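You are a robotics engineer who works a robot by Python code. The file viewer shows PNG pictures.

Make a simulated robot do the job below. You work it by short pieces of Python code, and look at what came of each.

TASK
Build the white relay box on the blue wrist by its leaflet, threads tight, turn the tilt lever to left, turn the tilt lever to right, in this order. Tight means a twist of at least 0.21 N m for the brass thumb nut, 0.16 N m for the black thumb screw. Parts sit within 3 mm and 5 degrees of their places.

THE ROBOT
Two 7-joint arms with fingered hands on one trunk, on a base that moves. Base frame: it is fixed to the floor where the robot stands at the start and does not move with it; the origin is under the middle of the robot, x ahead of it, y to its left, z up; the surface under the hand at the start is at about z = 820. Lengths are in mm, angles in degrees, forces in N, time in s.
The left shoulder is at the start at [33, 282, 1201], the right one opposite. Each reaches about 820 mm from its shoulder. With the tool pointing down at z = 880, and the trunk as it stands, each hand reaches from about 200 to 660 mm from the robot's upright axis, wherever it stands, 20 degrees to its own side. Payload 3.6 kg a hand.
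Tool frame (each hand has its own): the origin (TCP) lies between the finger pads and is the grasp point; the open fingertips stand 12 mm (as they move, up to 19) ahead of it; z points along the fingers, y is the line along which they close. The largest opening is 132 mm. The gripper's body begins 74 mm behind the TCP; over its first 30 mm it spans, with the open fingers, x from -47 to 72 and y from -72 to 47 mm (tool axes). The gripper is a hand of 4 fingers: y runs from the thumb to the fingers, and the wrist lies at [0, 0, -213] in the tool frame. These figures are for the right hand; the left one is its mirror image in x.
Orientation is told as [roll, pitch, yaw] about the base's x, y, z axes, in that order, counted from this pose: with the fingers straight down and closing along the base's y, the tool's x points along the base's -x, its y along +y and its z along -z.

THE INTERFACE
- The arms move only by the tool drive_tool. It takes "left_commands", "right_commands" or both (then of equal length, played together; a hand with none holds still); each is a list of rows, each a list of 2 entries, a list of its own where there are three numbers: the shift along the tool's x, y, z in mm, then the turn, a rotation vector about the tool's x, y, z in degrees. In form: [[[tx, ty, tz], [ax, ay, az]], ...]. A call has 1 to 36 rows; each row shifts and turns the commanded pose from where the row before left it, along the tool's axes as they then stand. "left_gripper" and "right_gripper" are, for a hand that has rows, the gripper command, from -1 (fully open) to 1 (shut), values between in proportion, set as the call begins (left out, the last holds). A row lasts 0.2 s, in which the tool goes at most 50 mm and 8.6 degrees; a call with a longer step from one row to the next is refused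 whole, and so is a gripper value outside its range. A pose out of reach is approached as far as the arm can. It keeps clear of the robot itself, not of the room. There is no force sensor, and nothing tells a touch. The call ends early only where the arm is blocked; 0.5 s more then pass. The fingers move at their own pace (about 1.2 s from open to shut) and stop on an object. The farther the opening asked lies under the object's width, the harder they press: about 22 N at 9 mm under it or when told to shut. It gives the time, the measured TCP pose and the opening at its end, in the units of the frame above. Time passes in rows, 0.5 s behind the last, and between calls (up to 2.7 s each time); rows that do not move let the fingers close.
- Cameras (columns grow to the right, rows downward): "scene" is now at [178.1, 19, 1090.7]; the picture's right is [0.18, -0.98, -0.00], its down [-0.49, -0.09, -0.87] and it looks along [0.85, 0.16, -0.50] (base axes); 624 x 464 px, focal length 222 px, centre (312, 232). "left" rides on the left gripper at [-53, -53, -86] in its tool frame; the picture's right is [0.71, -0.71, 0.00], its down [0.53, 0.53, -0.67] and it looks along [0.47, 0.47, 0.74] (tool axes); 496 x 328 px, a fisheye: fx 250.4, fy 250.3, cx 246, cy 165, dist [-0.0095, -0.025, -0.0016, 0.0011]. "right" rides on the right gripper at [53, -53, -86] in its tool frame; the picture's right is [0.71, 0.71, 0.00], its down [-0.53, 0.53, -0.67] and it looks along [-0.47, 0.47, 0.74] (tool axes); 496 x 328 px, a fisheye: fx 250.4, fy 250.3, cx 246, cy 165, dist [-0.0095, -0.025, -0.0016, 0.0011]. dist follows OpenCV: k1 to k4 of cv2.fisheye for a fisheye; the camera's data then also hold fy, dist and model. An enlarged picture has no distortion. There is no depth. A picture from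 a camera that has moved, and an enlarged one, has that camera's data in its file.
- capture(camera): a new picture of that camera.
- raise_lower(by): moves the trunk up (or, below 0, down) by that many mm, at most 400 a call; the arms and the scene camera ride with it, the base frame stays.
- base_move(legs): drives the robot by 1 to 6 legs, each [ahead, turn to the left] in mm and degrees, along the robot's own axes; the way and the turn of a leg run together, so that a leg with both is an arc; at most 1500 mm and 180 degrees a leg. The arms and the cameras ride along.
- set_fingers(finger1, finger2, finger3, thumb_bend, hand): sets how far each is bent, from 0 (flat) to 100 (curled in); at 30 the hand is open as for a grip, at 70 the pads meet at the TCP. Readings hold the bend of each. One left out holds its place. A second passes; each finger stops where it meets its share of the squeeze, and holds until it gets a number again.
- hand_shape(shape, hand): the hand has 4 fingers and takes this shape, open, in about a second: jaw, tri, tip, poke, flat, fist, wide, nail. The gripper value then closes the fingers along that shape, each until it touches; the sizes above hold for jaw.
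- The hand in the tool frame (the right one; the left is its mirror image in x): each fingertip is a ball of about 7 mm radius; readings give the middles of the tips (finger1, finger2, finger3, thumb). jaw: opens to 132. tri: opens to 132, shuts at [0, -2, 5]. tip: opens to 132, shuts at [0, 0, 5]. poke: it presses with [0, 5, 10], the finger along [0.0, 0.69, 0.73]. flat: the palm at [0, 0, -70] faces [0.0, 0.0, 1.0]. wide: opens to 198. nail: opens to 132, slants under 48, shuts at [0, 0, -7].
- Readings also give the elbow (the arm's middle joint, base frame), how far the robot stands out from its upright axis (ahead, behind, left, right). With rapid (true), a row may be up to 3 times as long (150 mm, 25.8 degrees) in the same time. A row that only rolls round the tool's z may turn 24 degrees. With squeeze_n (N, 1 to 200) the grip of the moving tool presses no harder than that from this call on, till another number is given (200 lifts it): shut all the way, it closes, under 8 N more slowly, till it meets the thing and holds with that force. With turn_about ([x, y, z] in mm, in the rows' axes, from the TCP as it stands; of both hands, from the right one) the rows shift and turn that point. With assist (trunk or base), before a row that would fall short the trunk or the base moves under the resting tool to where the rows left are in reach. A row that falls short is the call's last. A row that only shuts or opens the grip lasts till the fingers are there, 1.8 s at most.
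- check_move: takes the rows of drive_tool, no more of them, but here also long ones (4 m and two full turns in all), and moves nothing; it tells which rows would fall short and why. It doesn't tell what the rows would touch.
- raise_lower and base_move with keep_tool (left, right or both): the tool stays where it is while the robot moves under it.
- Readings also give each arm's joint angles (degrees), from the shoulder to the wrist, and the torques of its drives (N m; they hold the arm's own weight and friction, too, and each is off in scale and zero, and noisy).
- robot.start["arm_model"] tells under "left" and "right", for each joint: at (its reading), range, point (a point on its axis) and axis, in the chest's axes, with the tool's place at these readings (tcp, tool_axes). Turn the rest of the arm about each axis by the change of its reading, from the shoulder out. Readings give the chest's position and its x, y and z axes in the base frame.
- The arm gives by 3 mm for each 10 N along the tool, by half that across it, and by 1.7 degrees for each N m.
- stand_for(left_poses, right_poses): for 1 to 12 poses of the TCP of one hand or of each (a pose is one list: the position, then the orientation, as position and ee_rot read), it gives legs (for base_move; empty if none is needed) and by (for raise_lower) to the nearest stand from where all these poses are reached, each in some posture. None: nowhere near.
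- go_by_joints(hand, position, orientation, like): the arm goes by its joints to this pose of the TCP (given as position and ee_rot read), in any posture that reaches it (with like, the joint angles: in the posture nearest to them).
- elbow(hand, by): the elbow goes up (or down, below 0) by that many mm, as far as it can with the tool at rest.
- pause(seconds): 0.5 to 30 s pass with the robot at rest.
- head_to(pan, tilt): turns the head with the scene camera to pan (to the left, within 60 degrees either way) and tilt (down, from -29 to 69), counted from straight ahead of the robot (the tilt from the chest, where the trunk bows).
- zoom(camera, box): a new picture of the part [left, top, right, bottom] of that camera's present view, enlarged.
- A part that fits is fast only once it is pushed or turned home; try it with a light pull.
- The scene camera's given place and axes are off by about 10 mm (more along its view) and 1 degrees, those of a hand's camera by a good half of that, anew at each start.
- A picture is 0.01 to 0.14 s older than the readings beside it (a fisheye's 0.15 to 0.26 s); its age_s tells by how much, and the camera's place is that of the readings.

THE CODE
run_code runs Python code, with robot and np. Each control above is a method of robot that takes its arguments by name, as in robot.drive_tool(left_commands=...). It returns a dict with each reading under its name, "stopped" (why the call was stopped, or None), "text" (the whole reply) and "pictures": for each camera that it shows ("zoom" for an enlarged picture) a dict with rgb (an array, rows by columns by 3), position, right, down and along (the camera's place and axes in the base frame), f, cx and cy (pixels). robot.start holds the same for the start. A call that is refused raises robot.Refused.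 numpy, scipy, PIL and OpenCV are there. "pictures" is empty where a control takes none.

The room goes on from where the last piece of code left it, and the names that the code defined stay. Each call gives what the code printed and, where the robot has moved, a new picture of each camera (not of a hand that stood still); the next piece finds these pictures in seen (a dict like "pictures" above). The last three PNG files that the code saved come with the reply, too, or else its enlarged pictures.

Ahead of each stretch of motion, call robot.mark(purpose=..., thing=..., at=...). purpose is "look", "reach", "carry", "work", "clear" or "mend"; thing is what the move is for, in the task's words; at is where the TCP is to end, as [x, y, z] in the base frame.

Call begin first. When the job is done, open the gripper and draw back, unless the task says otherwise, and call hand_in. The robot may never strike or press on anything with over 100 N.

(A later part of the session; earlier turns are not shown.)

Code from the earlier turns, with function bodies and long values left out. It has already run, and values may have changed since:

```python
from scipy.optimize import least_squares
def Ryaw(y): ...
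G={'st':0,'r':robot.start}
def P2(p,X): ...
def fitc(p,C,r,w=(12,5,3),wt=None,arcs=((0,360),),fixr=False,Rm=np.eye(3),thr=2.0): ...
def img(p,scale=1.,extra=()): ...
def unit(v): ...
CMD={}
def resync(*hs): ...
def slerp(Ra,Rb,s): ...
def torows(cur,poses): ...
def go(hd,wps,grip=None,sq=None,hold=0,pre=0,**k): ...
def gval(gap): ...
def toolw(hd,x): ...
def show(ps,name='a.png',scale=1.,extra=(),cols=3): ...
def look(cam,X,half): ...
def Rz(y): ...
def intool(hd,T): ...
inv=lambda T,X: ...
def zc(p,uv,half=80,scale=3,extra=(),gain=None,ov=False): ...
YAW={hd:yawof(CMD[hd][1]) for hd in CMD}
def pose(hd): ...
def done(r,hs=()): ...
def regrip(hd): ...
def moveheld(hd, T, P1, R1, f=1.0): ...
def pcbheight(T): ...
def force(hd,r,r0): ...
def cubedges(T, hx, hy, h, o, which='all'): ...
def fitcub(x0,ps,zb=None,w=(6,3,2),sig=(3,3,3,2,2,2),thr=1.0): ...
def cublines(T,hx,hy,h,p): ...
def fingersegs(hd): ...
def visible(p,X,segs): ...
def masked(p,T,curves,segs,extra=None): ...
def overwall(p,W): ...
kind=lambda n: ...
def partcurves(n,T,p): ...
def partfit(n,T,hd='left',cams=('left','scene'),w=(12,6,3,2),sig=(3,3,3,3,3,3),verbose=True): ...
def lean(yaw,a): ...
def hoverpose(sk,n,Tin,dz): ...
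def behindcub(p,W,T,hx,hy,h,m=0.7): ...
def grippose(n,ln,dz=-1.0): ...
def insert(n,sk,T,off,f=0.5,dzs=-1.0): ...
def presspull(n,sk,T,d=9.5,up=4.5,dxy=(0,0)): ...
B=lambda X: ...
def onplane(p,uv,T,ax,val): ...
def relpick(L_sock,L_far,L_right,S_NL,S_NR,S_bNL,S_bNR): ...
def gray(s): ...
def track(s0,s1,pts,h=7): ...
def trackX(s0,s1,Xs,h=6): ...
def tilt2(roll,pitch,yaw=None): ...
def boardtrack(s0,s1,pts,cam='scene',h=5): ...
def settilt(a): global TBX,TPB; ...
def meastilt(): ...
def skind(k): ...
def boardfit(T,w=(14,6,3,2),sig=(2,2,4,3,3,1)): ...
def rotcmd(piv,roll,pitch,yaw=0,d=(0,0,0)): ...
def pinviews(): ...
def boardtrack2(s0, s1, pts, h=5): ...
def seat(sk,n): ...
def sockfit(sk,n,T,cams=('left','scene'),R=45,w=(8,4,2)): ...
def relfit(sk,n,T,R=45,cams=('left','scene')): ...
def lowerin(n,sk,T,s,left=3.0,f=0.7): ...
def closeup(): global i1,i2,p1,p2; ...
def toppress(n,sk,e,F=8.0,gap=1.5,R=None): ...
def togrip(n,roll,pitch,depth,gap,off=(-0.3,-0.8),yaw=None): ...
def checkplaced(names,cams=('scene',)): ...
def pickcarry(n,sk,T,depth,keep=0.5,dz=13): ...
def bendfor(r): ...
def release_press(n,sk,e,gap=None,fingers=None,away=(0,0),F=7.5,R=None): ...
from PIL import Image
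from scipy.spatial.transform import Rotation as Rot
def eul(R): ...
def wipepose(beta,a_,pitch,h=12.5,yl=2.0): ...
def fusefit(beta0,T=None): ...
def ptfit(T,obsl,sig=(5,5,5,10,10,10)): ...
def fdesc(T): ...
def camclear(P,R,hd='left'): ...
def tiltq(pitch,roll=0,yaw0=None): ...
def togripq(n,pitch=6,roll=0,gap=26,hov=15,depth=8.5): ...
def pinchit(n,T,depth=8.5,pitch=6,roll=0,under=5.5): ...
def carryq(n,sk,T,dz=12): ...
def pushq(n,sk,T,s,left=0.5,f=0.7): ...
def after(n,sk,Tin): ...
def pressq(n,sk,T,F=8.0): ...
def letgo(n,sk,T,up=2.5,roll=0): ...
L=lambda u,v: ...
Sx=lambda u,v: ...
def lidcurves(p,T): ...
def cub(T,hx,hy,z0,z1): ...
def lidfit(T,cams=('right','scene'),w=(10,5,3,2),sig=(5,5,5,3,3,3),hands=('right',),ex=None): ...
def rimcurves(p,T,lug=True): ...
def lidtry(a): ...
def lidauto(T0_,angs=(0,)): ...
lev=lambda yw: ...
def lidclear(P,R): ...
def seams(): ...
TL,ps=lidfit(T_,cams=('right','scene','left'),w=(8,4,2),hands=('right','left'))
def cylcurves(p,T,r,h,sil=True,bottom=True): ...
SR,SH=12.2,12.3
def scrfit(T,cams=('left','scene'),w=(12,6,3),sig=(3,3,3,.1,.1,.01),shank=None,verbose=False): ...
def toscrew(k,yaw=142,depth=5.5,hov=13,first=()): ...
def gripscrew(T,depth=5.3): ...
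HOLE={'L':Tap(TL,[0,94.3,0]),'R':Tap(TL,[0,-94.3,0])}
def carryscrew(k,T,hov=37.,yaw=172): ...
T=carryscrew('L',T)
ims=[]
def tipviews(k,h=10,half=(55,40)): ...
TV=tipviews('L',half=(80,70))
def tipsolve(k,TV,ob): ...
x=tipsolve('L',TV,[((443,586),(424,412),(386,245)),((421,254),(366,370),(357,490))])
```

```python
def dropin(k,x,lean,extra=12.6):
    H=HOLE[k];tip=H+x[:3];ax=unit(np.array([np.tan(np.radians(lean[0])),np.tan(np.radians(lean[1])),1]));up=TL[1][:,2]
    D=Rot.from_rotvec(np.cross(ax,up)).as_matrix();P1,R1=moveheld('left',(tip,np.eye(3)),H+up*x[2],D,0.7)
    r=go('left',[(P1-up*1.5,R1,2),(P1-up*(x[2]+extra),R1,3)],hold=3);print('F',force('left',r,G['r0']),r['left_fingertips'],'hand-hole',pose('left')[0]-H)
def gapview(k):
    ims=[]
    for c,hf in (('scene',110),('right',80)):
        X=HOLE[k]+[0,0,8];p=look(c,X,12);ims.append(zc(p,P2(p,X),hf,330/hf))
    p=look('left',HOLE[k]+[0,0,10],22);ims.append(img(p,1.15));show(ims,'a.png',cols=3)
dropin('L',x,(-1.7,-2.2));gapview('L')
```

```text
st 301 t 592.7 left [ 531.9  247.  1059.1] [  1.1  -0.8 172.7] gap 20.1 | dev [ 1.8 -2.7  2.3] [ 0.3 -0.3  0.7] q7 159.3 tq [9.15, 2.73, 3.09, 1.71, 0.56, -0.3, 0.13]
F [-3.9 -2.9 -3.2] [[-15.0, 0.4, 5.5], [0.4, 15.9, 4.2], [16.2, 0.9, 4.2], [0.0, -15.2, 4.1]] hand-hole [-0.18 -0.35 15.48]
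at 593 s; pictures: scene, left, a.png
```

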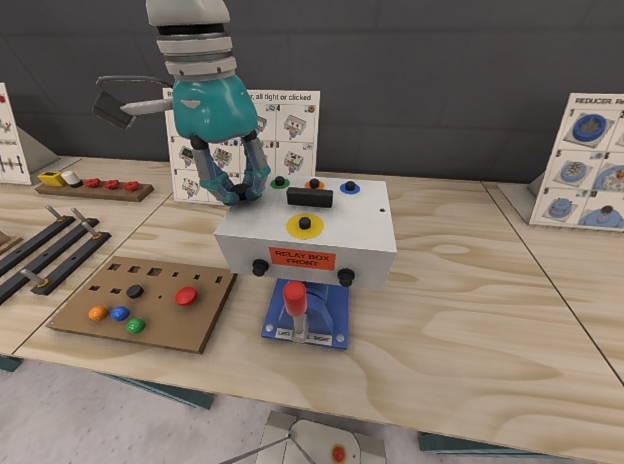

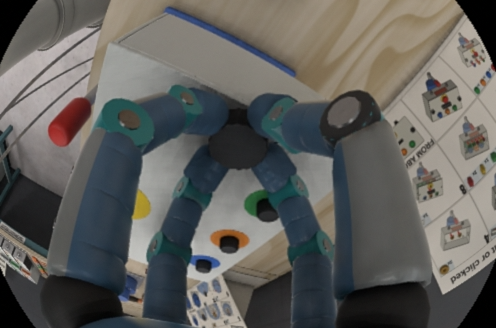

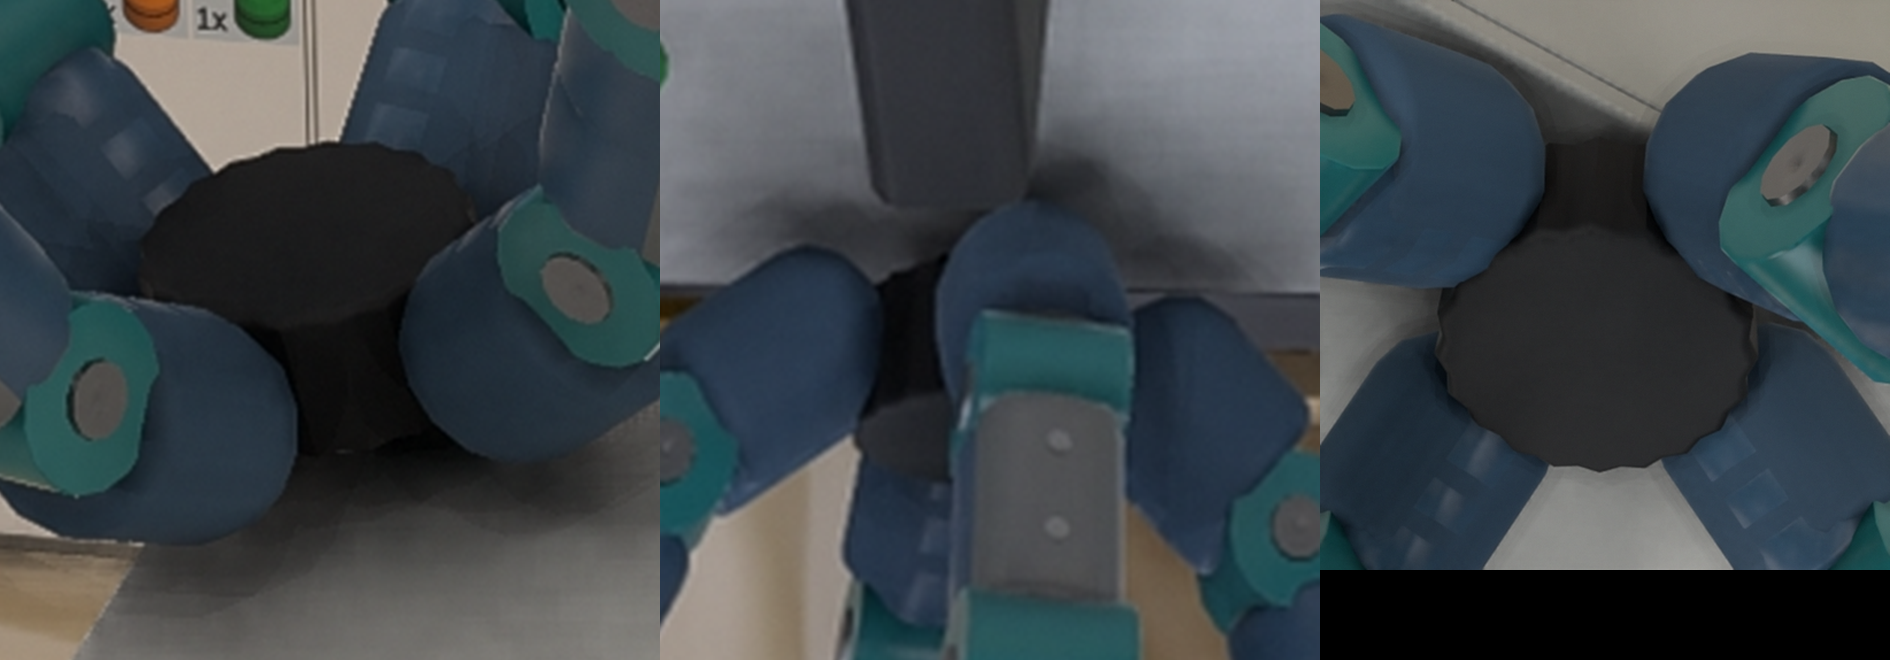

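```python
def yawrows(y1,dz=0.,dxy=(0,0),step=18.,straight=False):
    # rows that turn about the lid's normal to yaw y1
    P,R=CMD['left'];y0=YAW['left'];N=Rot.from_rotvec(np.cross([0,0,1],TL[1][:,2])).as_matrix()
    n=int(np.ceil(abs(y1-y0)/step))+1;sp=np.ones(n);sp[0]=sp[-1]=0.5;s=np.cumsum(sp)/sp.sum();out=[]
    for i,u in enumerate(s):
        f=min(1,(i+1)/3);Ri=slerp(N@Rz((y1-y0)*u)@N.T@R,N@Ryaw(y0+(y1-y0)*u),f)
        out.append((P+np.array([dxy[0]*f,dxy[1]*f,dz*u]),Ri))
    return out
def runposes(ps,y1,grip=None,pre=0,hold=0,quiet=False):
    ps=[CMD['left']]*pre+ps+[ps[-1]]*hold;a={'left_commands':torows(CMD['left'],ps)}
    if grip is not None: a['left_gripper']=float(grip)
    r=robot.drive_tool(**a);CMD['left']=ps[-1];YAW['left']=y1;done(r,[] if quiet else ['left'])
    if r['stopped']: print('STOPPED',r['stopped']);resync('left')
    return r
robot.mark(purpose='work',thing='black thumb screw',at=list(map(float,HOLE['L']+[0,0,13])))
print(YAW['left'])
r=runposes(yawrows(-148,dz=-1.6,dxy=(0.5,0.4)),-148);print('F',force('left',r,G['r0']),r['left_fingertips'],'hand-hole',pose('left')[0]-HOLE['L'])
r=go('left',[],grip=gval(33),hold=3)
def scrheight(k,z0,show_=True):
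    T0=(HOLE[k]+TL[1][:,2]*z0,TL[1]);T,ps=scrfit(T0,cams=('left','scene'),w=(10,5,3),sig=(.7,.7,3,.1,.1,.01));print('screw top',inv((HOLE[k],TL[1]),T[0]).round(2),'hand',(pose('left')[0]-HOLE[k]).round(1))
    if show_:
        X=HOLE[k]+[0,0,6];p=look('right',X,12);show([img(q,1.2) for q in ps]+[zc(p,P2(p,X),80,3.4)],'a.png',cols=3)
    return T
T=scrheight('L',15.3)
```

```text
171.99588962840426
st 302 t 597.0 left [ 530.7  247.  1058.8] [  -0.2    0.4 -147.6] gap 20.0 | dev [ 0.1 -3.   3.5] [ 0.  -0.3  0.4] q7 -158.5 tq [8.58, 3.47, 2.78, 1.47, 0.47, -0.02, 0.04]
F [-3.8 -1.2 -3.9] [[-15.0, 0.4, 5.5], [0.4, 15.9, 4.2], [16.2, 0.9, 4.2], [0.0, -15.2, 4.1]] hand-hole [-1.38 -0.26 15.12]
st 303 t 598.5 left [ 529.   247.5 1057.6] [  -0.3    0.2 -147.5] gap 33.5 | dev [-1.6 -2.6  2.3] [ 0.  -0.1  0.5] q7 -158.2 tq [11.34, 5.18, 3.52, -0.32, -0.15, -0.03, 0.11]
screw top [-0.23  0.15 16.92] hand [-3.1  0.2 13.9]
at 599 s; pictures: scene, left, a.png
```

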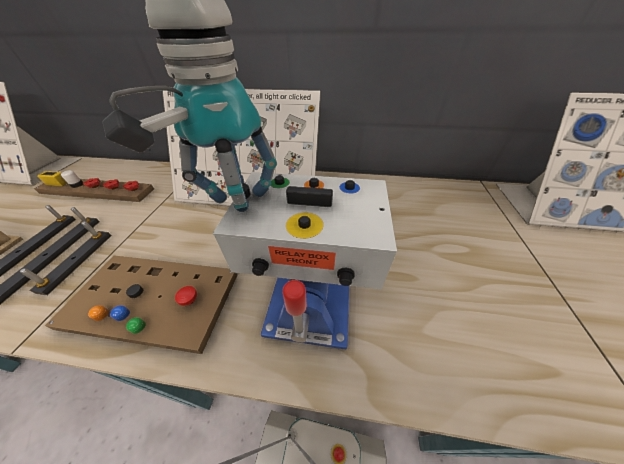

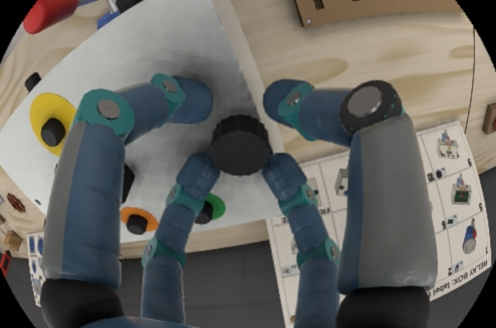

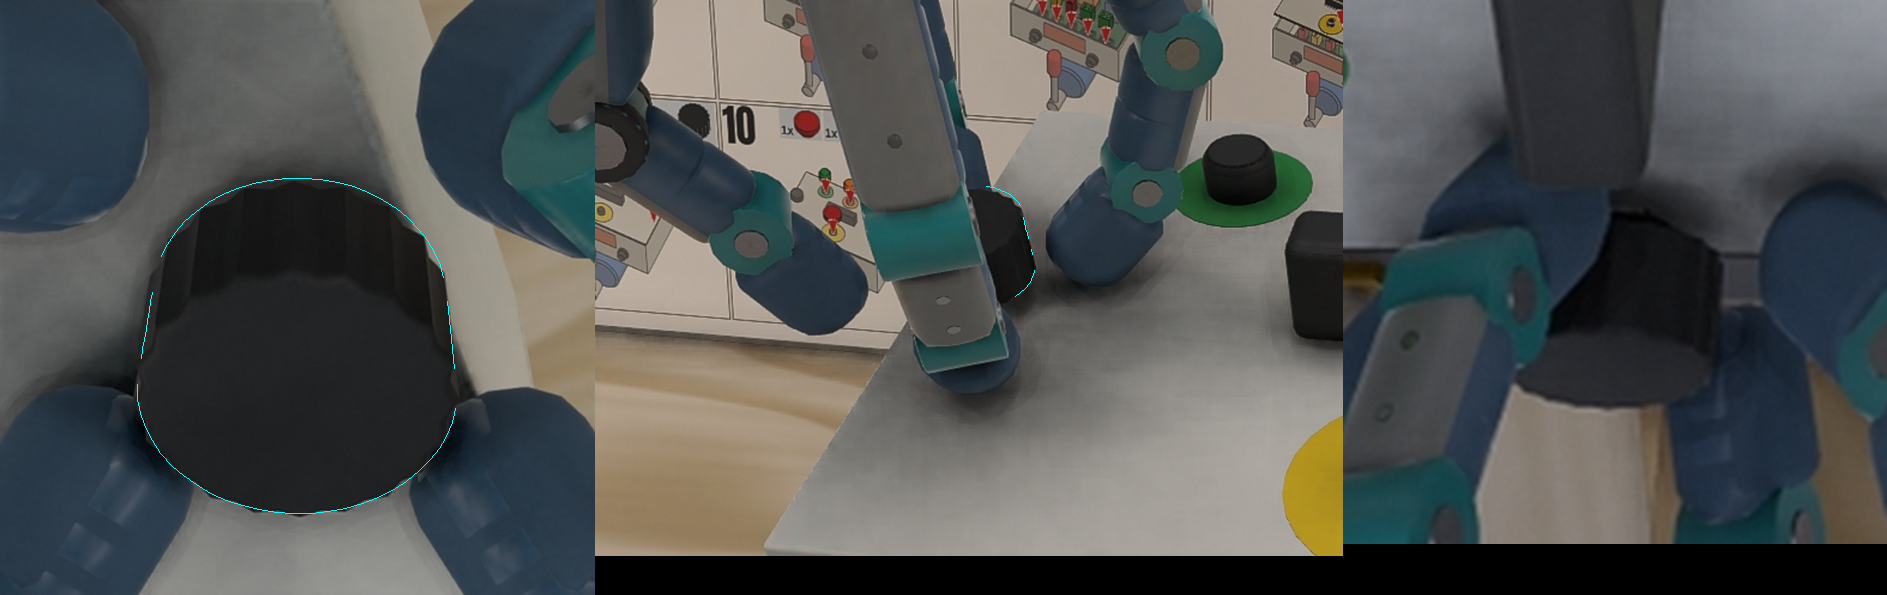

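```python
def cycle(k,hz,feed=-1.0,y1=-148,y0=172,corr=0.75,parts=1,lim=-0.15,open_=True):
    H=HOLE[k];e=H+[0,0,hz]-pose('left')[0]
    r=runposes(yawrows(y0,dz=e[2],dxy=e[:2]*corr,step=23.5),y0,quiet=True);e=H+[0,0,hz]-pose('left')[0];print('before grip',np.round(-e,1));G['r0']=r
    if np.hypot(*e[:2])>2.2:
        P,R=CMD['left'];r=runposes([(P+e*[0.7,0.7,0],R)],y0,quiet=True);print('recentred',np.round(pose('left')[0]-H,1));G['r0']=r
    regrip('left')
    for i in range(parts):
        y=y0+(y1-y0)*(i+1)/parts;r=runposes(yawrows(y,dz=feed/parts),y,quiet=True);tq=r['left_joint torques'][6]
        print('yaw',round(y),'meas',r['left_ee_rot'][2],'tq7',tq,'F',force('left',r,G['r0']),'hand',np.round(pose('left')[0]-H,1),r['left_fingertips'])
        if tq<lim: break
    if open_: r=go('left',[],grip=gval(33),hold=3)
    return tq
cycle('L',14.6,feed=-1.4)
T=scrheight('L',16.2)
```

```text
before grip [ 0.1  0.7 -0.2]
yaw -148 meas -147.9 tq7 0.07 F [ 1.7 -0.7 -2.7] hand [ 0.   0.3 11.9] [[-16.2, 0.3, 4.2], [0.3, 15.4, 4.9], [14.6, 0.0, 4.8], [0.3, -15.4, 3.9]]
st 307 t 608.8 left [ 533.6  248.6 1056.1] [  -0.2    0.2 -147.7] gap 34.7 | dev [ 0.6 -1.4  1.6] [-0.  -0.2  0.3] q7 -159.2 tq [10.77, 4.98, 3.99, -0.27, -0.13, -0.06, 0.13]
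screw top [ 0.17  0.41 16.11] hand [ 1.5  1.3 12.4]
at 609 s; pictures: scene, left, a.png
```

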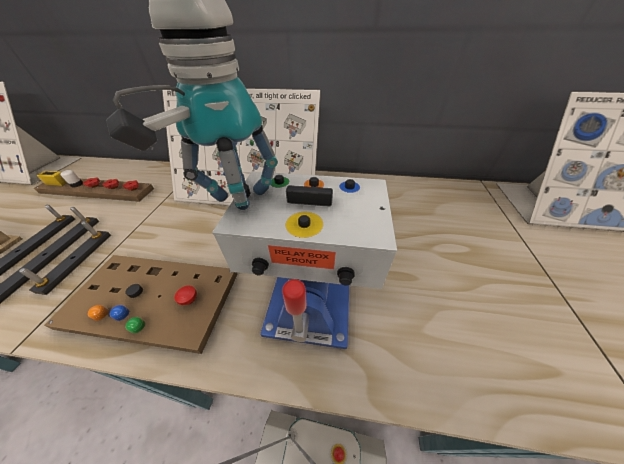

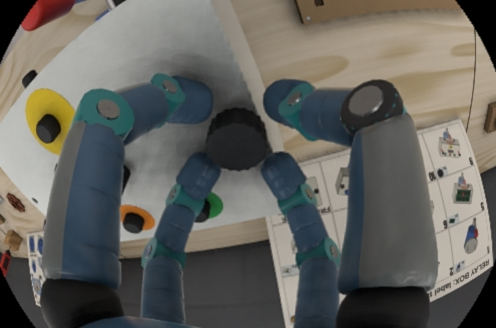

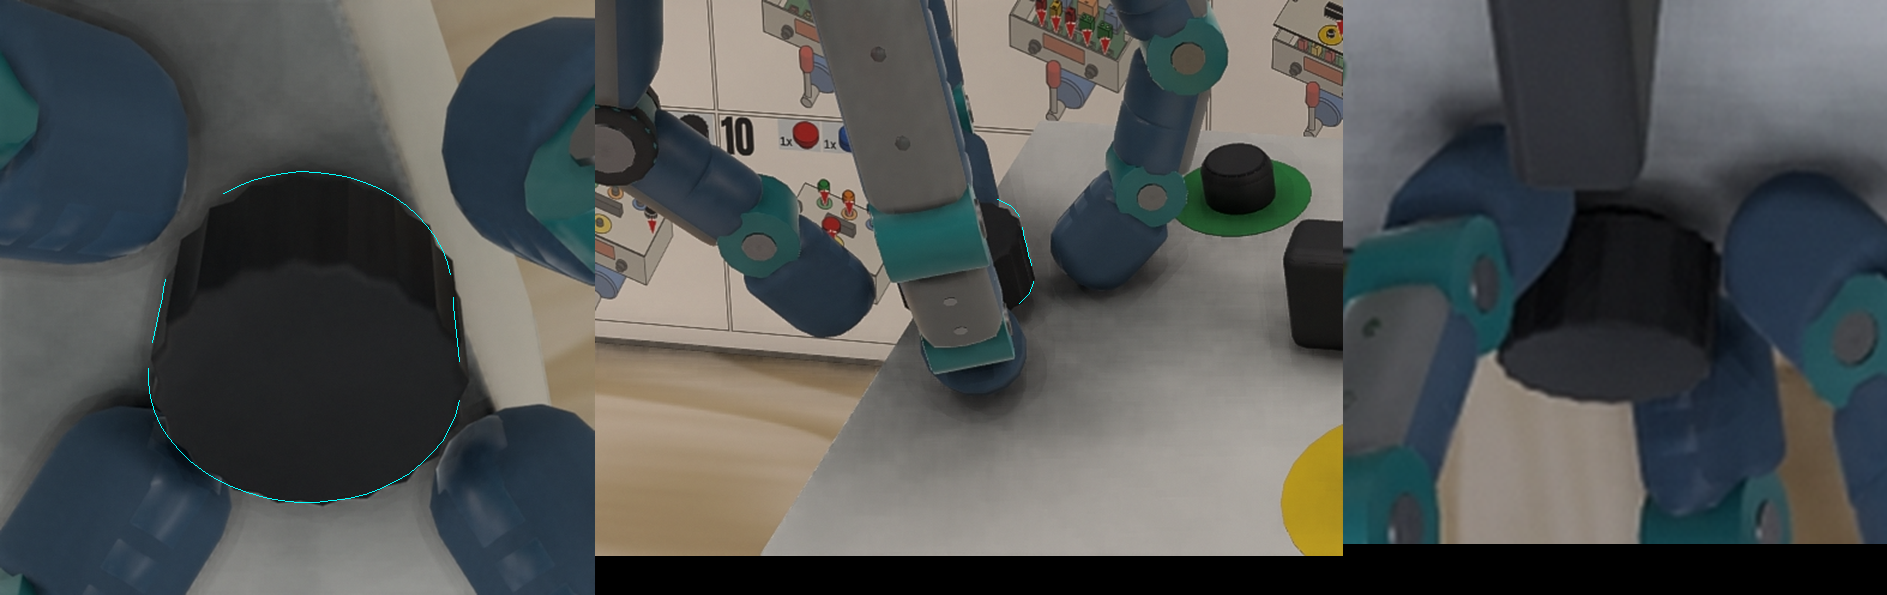

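```python
z=16.1
for i in range(3):
    tq=cycle('L',min(14.6,z-0.8),feed=-0.2,y1=-152,y0=174,corr=0.6)
    T=scrheight('L',z-0.75,show_=(i==2));z=inv((HOLE['L'],TL[1]),T[0])[2]
    if tq<-0.1: break
```

```text
before grip [-0.8 -0.5 -0.1]
yaw -152 meas -152.0 tq7 0.04 F [-1.  -2.2  3.8] hand [-0.5 -1.  13.7] [[-16.3, -0.2, 4.0], [0.4, 15.6, 4.7], [16.1, 0.4, 4.6], [-0.9, -15.9, 4.4]]
st 311 t 620.4 left [ 531.4  245.7 1059.9] [  -0.5    0.1 -151.8] gap 32.9 | dev [-0.7 -3.5  3.5] [0.2 0.  0.2] q7 -163.1 tq [10.67, 5.14, 3.83, -0.37, -0.17, -0.05, 0.13]
screw top [-0.62 -0.36 15.32] hand [-0.7 -1.7 16.3]
before grip [0.5 0.5 0.1]
yaw -152 meas -150.7 tq7 -0.57 F [-1.7 -1.6 -0.2] hand [ 1.   2.2 12.9] [[-17.5, 0.0, 5.3], [0.8, 17.3, 4.6], [13.6, 0.1, 4.0], [-0.2, -14.7, 3.0]]
st 315 t 631.4 left [ 532.5  249.2 1056.6] [  -0.2    0.2 -151.6] gap 32.5 | dev [-0.  -1.   2.1] [-0.  -0.2  0.4] q7 -163.1 tq [10.96, 5.18, 3.49, -0.39, -0.11, 0.03, 0.12]
screw top [ 0.1   0.65 14.87] hand [ 0.4  1.9 12.9]
at 631 s; pictures: scene, left, 1929_zoom.png, 1937_zoom.png, 1939_zoom.png
```

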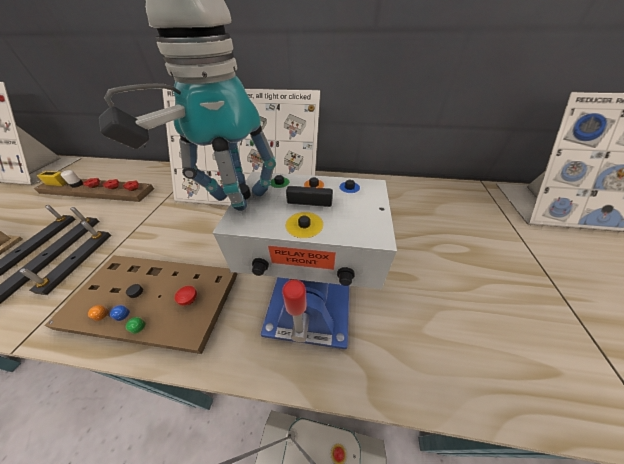

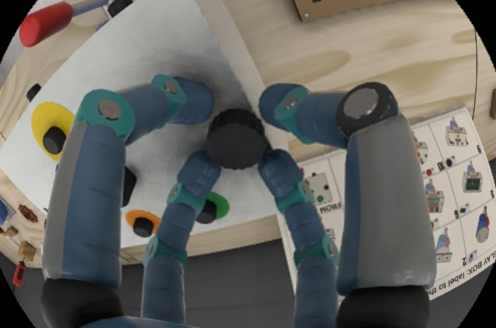

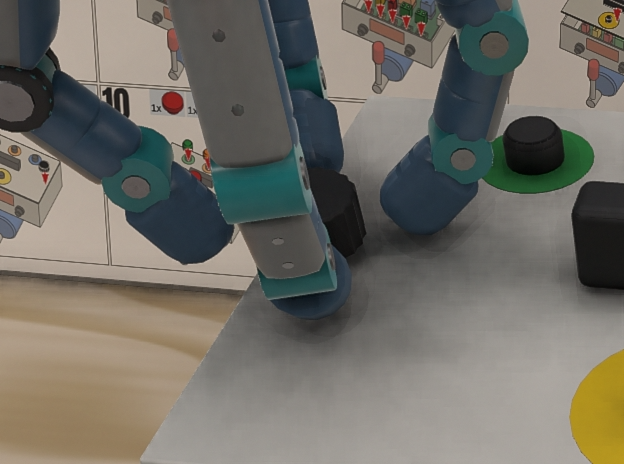

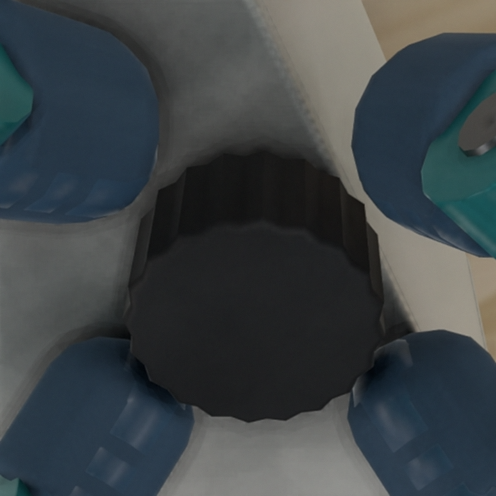

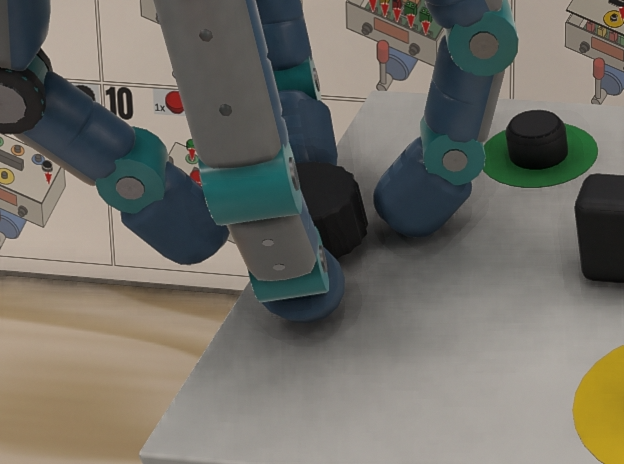

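```python
P,R=CMD['left']
robot.mark(purpose='clear',thing='black thumb screw',at=list(map(float,P+[0,0,30])))
r=go('left',[(P+[0,0,24],YAW['left'],10)],ease=False)
first=[([P[0]-5,P[1]+50,1095],-110),([480,385,1060],-30)]
T,ps=toscrew('scr2',yaw=50,first=first)
show(ps,'a.png',scale=1.3)
```

```text
st 316 t 632.4 left [ 530.2  245.8 1081.5] [  -0.2    0.2 -151.6] gap 32.8 | dev [-2.3 -4.4  3. ] [ 0.2 -0.1  0.4] q7 -163.5 tq [11.07, 4.29, 3.83, -0.27, -0.12, 0.12, 0.17]
(array([  58.,   69., -112.,  103., -117.,   36.,   19.]), np.float64(0.2))
st 317 t 639.1 left [438.2 478.3 866.4] [ 0.1  0.2 50.5] gap 37.0 | dev [-3.5 -3.6  2.9] [-0.   0.2  0.5] q7 20.2 tq [8.08, 9.22, 2.65, 1.0, -0.25, 0.05, 0.15]
[[-25.2, 0.4, 4.7], [0.5, 25.3, 4.3], [24.9, 0.1, 4.9], [0.6, -24.1, 5.2]]
screw [439.38 478.62 855.23] hand [438.22 478.33 866.38]
at 639 s; pictures: scene, left, a.png
```

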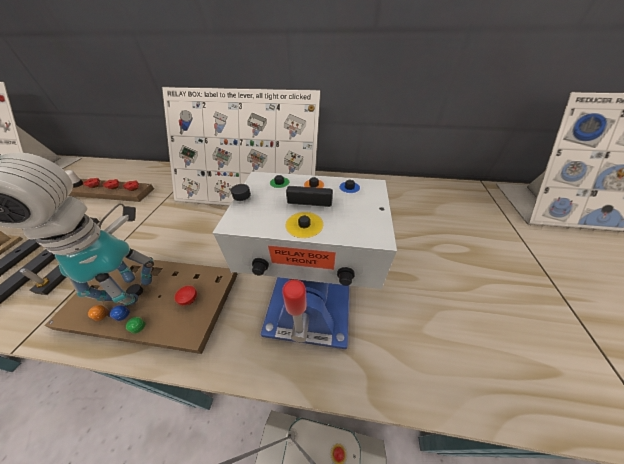

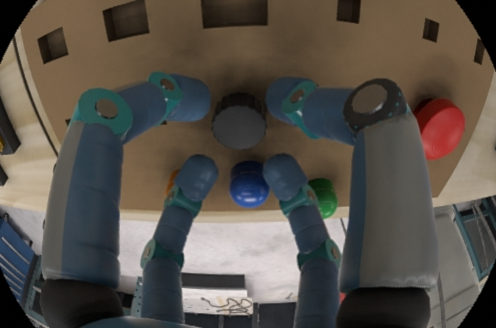

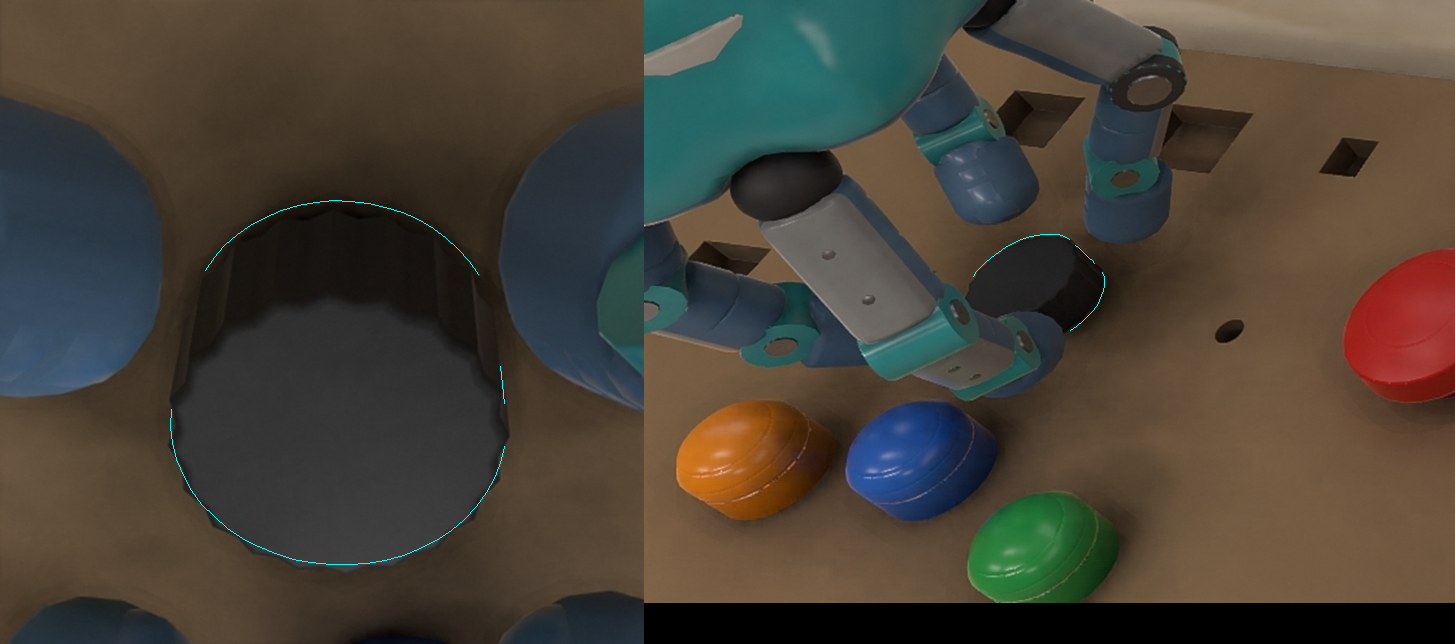

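```python
ims=[]
for c,hf in (('scene',110),('right',75)):
    X=HOLE['L']+[0,0,6];p=look(c,X,12);ims.append(zc(p,P2(p,X),hf,330/hf,gain=(1,80)))
show(ims,'b.png',cols=2)
T,ps=gripscrew((np.array([T[0][0],T[0][1],854.3]),T[1]),depth=5.6)
T=carryscrew('R',T,hov=38)
TV=tipviews('R',half=(80,80))
```

```text
move [  1.15   0.29 -12.68]
st 318 t 640.3 left [440.6 479.  853.6] [ 0.1  0.2 50.5] gap 37.0 | dev [-2.3 -3.1  2.9] [-0.1  0.2  0.5] q7 19.4 tq [7.56, 8.1, 2.56, 0.68, -0.14, -0.13, 0.07]
miss [ 1.18  0.41 -0.05]
st 319 t 641.9 left [440.4 479.2 853.6] [ 0.1  0.2 50.5] gap 21.8 | dev [-2.5 -3.   2.8] [-0.1  0.2  0.5] q7 19.4 tq [7.91, 7.9, 2.62, 0.65, -0.16, -0.07, 0.15]
[[-15.6, -0.9, 5.8], [-0.4, 16.8, 4.0], [17.1, -0.5, 3.4], [-0.3, -15.1, 3.8]] 21.8
screw [439.53 479.28 855.77   1.19   0.09   0.  ] in tool [ 0.46  0.69 -2.16]
st 320 t 649.6 left [ 556.1   59.7 1080.4] [ -0.1  -0.  172.1] gap 21.6 | dev [ 1.6 -2.5  3.5] [ 0.1 -0.   0.1] q7 165.0 tq [11.8, 5.81, 4.35, -0.32, -0.14, 0.01, 0.13]
[[-15.6, -0.9, 5.8], [0.5, 15.3, 4.4], [17.1, -0.5, 3.4], [-0.3, -15.1, 3.8]]
at 650 s; pictures: scene, left, b.png, a.png
```

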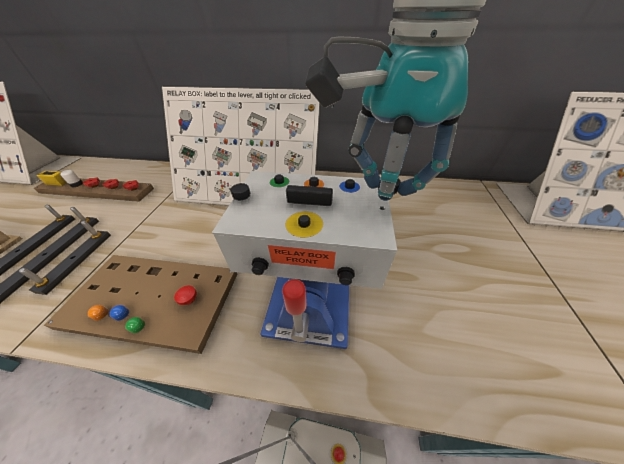

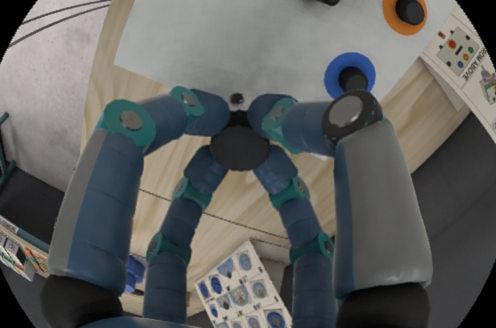

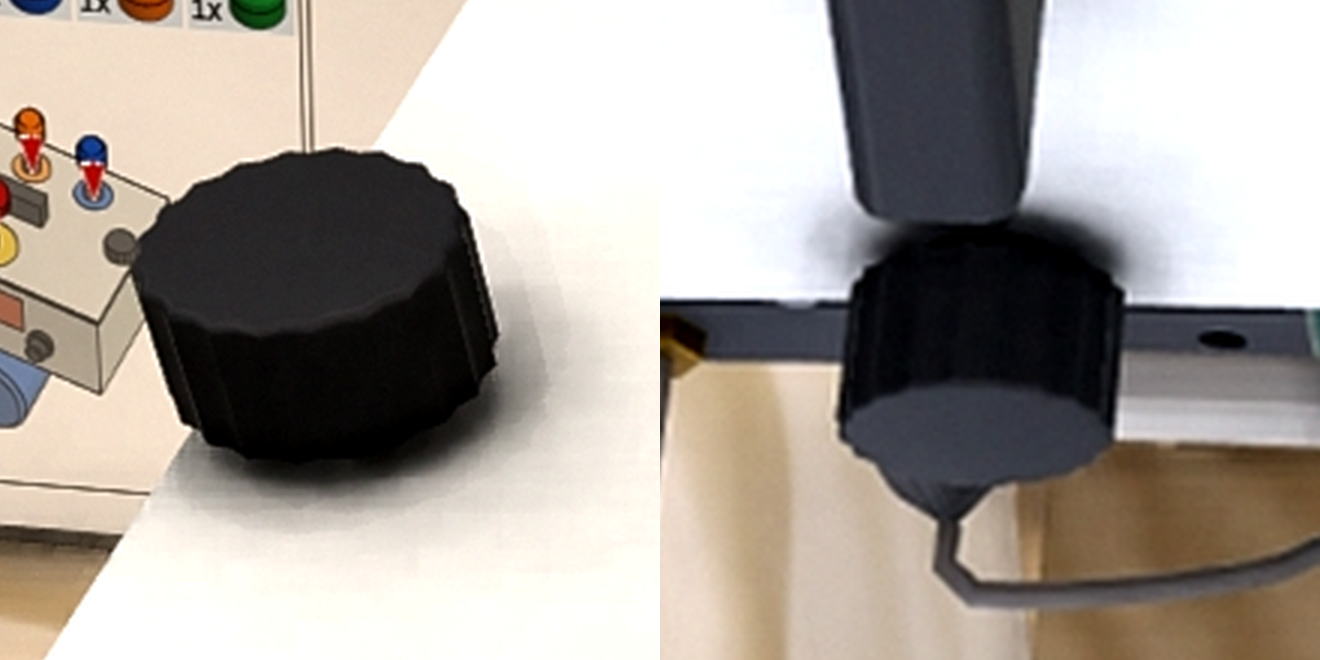

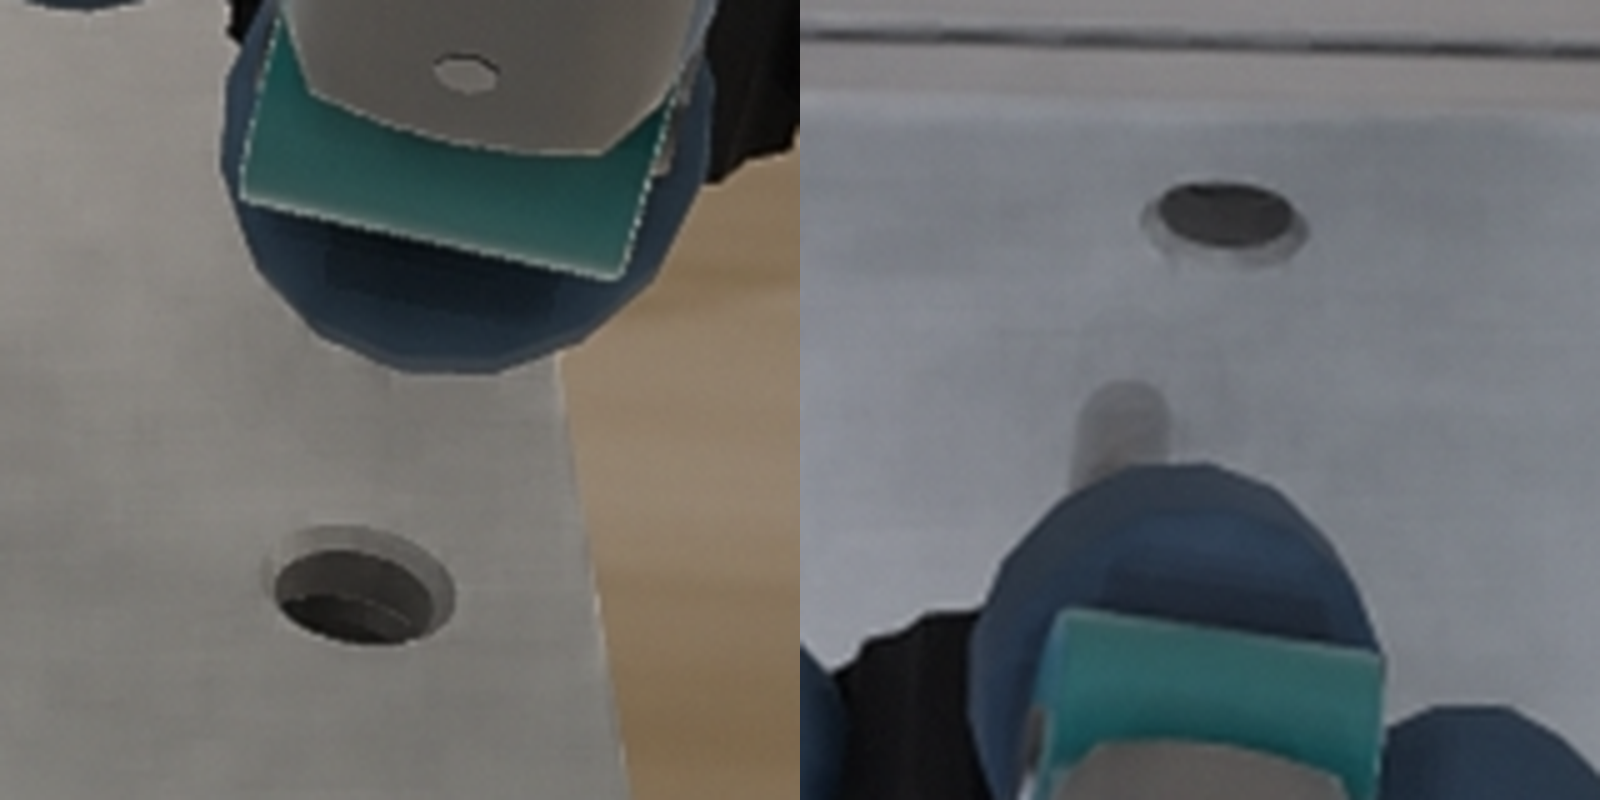

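```python
H=HOLE['R'];Th,ps=scrfit((pose('left')[0]+[0,0,1.2],np.eye(3)),cams=('left','scene'),sig=(2,2,0.6,.1,.1,.01));print('head-hole',Th[0]-H,'hand-hole',pose('left')[0]-H)
pl=look('left',H,10);rr=fitc(pl,H,4.1,w=(25,10,4),thr=0.5,fixr=True);print('hole by left',rr['C']-H,rr['q'])
p,o,s_=TV[1]
for h in (9.5,10.2,11,11.7):
    f=lambda d:(P2(p,H+[d[0],d[1],h])-P2(p,H))*s_-(np.array([326,397])-[425,224]);print(h,least_squares(f,[0,0]).x)
show(ps+[pl],'a.png',scale=1.1)
```

```text
head-hole [ 1.87  0.31 39.07] hand-hole [ 2.1  -0.27 37.89]
hole by left [ 0.04 -0.62  0.  ] 0.49
9.5 [3.67 0.33]
10.2 [ 3.65 -0.93]
11 [ 3.62 -2.38]
11.7 [ 3.6  -3.64]
at 650 s; pictures: a.png
```

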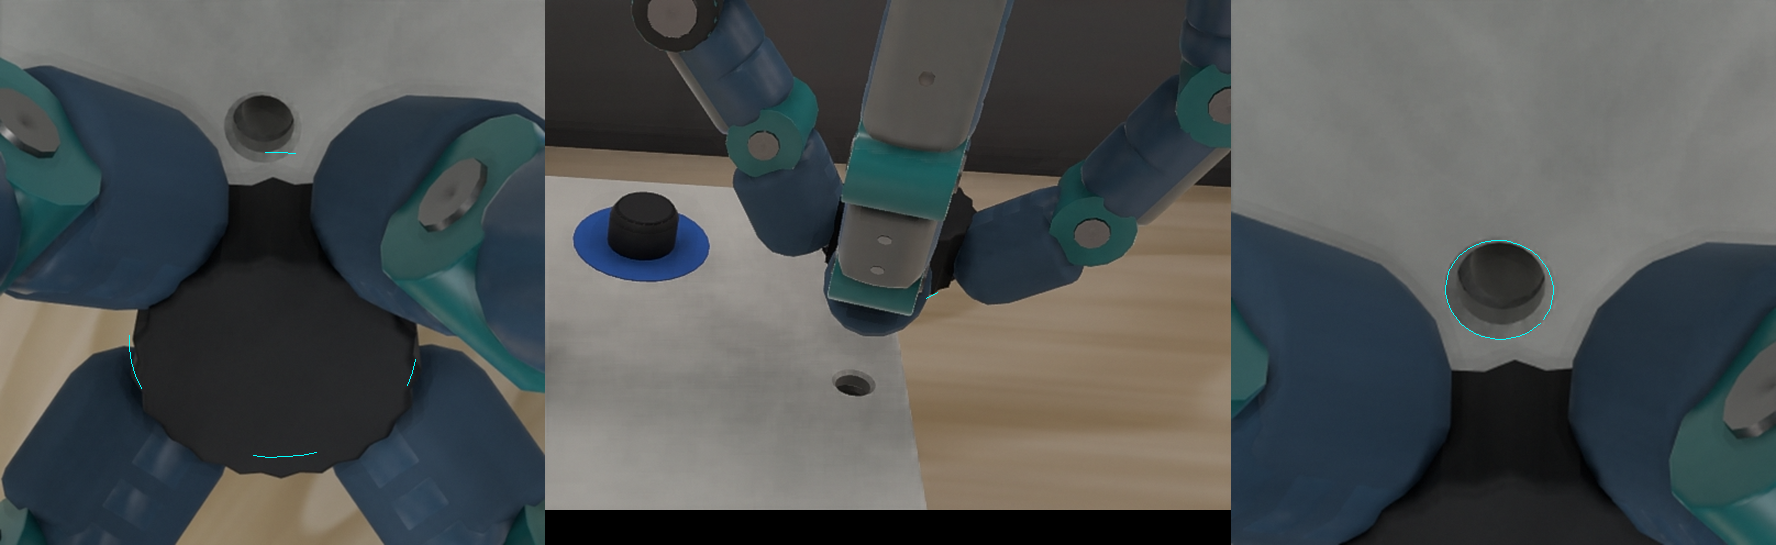

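```python
P,R=CMD['left'];up=TL[1][:,2];P1=P+[-3.0,0.8,0]
r=go('left',[(P1-up*4,R,2.5),(P1-up*14.5,R,3)],hold=2);F=force('left',r,G['r0']);print('F',F,'hand-hole',pose('left')[0]-H,r['left_fingertips'])
gapview('R')
```

```text
st 321 t 651.5 left [ 550.6   59.4 1064.4] [ -0.1  -0.  172.2] gap 21.4 | dev [-0.9 -3.7  2. ] [ 0.1 -0.   0.2] q7 165.7 tq [11.84, 5.19, 4.28, -0.32, -0.12, 0.02, 0.12]
F [-0.3 -0.3 -0.2] hand-hole [-3.39 -0.62 21.89] [[-12.3, 0.7, 3.1], [0.2, 13.2, 2.3], [14.6, -0.3, 3.1], [0.3, -13.8, 3.3]]
at 652 s; pictures: scene, left, a.png
```

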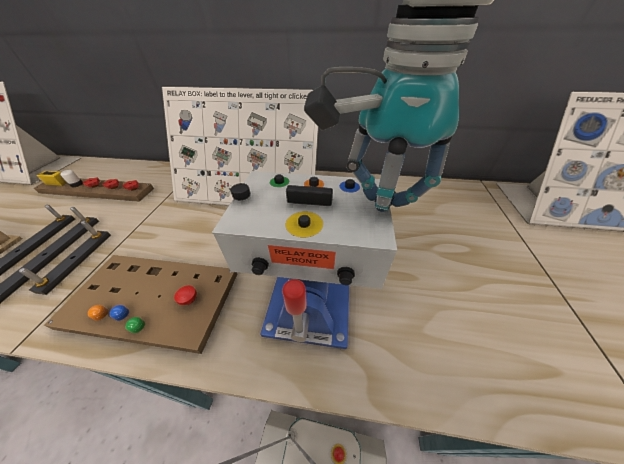

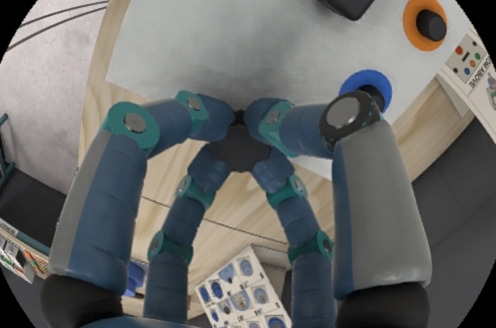

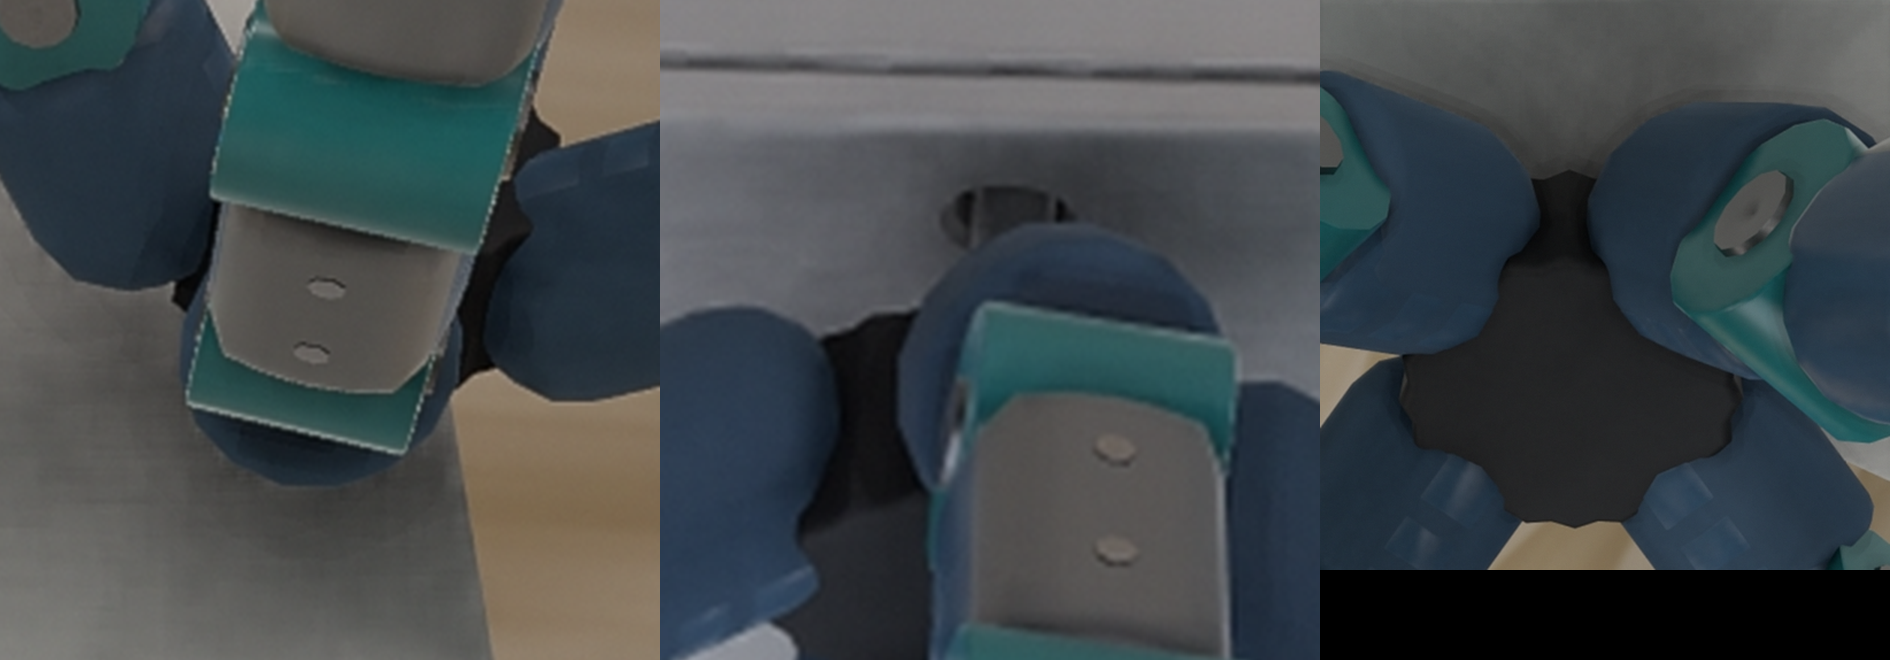

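```python
P,R=CMD['left']
r=go('left',[(P+[1.6,0.3,-6.0],R,2.5)],grip=gval(17),hold=1);print('F',force('left',r,G['r0']),'hand-hole',pose('left')[0]-H,r['left_fingertips'])
robot.mark(purpose='work',thing='black thumb screw',at=list(map(float,H+[0,0,14])))
e=H-pose('left')[0]
r=runposes(yawrows(-152,dz=-1.6,dxy=e[:2]*0.4),-152);print('F',force('left',r,G['r0']),r['left_fingertips'],'hand-hole',pose('left')[0]-H)
r=go('left',[],grip=gval(33),hold=3)
T=scrheight('R',16.8)
```

```text
st 322 t 653.0 left [ 552.9   60.6 1058.9] [  0.   -0.  172.1] gap 19.8 | dev [-0.3 -2.7  2.5] [-0.   0.   0.1] q7 165.1 tq [11.73, 6.27, 3.53, -0.8, -0.46, 0.57, 0.11]
F [ 0.8  2.2 -0.5] hand-hole [-1.18  0.65 16.44] [[-11.4, -0.1, 4.1], [-0.5, 14.3, 3.8], [15.0, 0.1, 3.9], [0.3, -13.8, 3.3]]
st 323 t 657.2 left [ 553.3   59.3 1057.4] [  -0.4   -0.2 -151.8] gap 20.1 | dev [-0.3 -3.8  2.6] [-0.1  0.2  0.2] q7 -159.3 tq [10.53, 6.41, 3.29, -1.07, -0.58, 0.06, 0.08]
F [ 2.1  0.5 -4. ] [[-13.0, 0.4, 4.2], [-0.3, 13.9, 3.1], [15.0, 0.1, 3.9], [-0.3, -14.4, 3.8]] hand-hole [-0.74 -0.67 14.93]
st 324 t 658.7 left [ 555.4   60.4 1056.4] [  -0.5   -0.1 -151.4] gap 33.8 | dev [ 1.9 -2.7  1.6] [0.1 0.2 0.6] q7 -159.0 tq [11.98, 4.81, 4.26, -0.21, -0.14, 0.02, 0.14]
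screw top [ 0.16  0.15 17.9 ] hand [ 1.4  0.4 13.9]
at 659 s; pictures: scene, left, a.png
```

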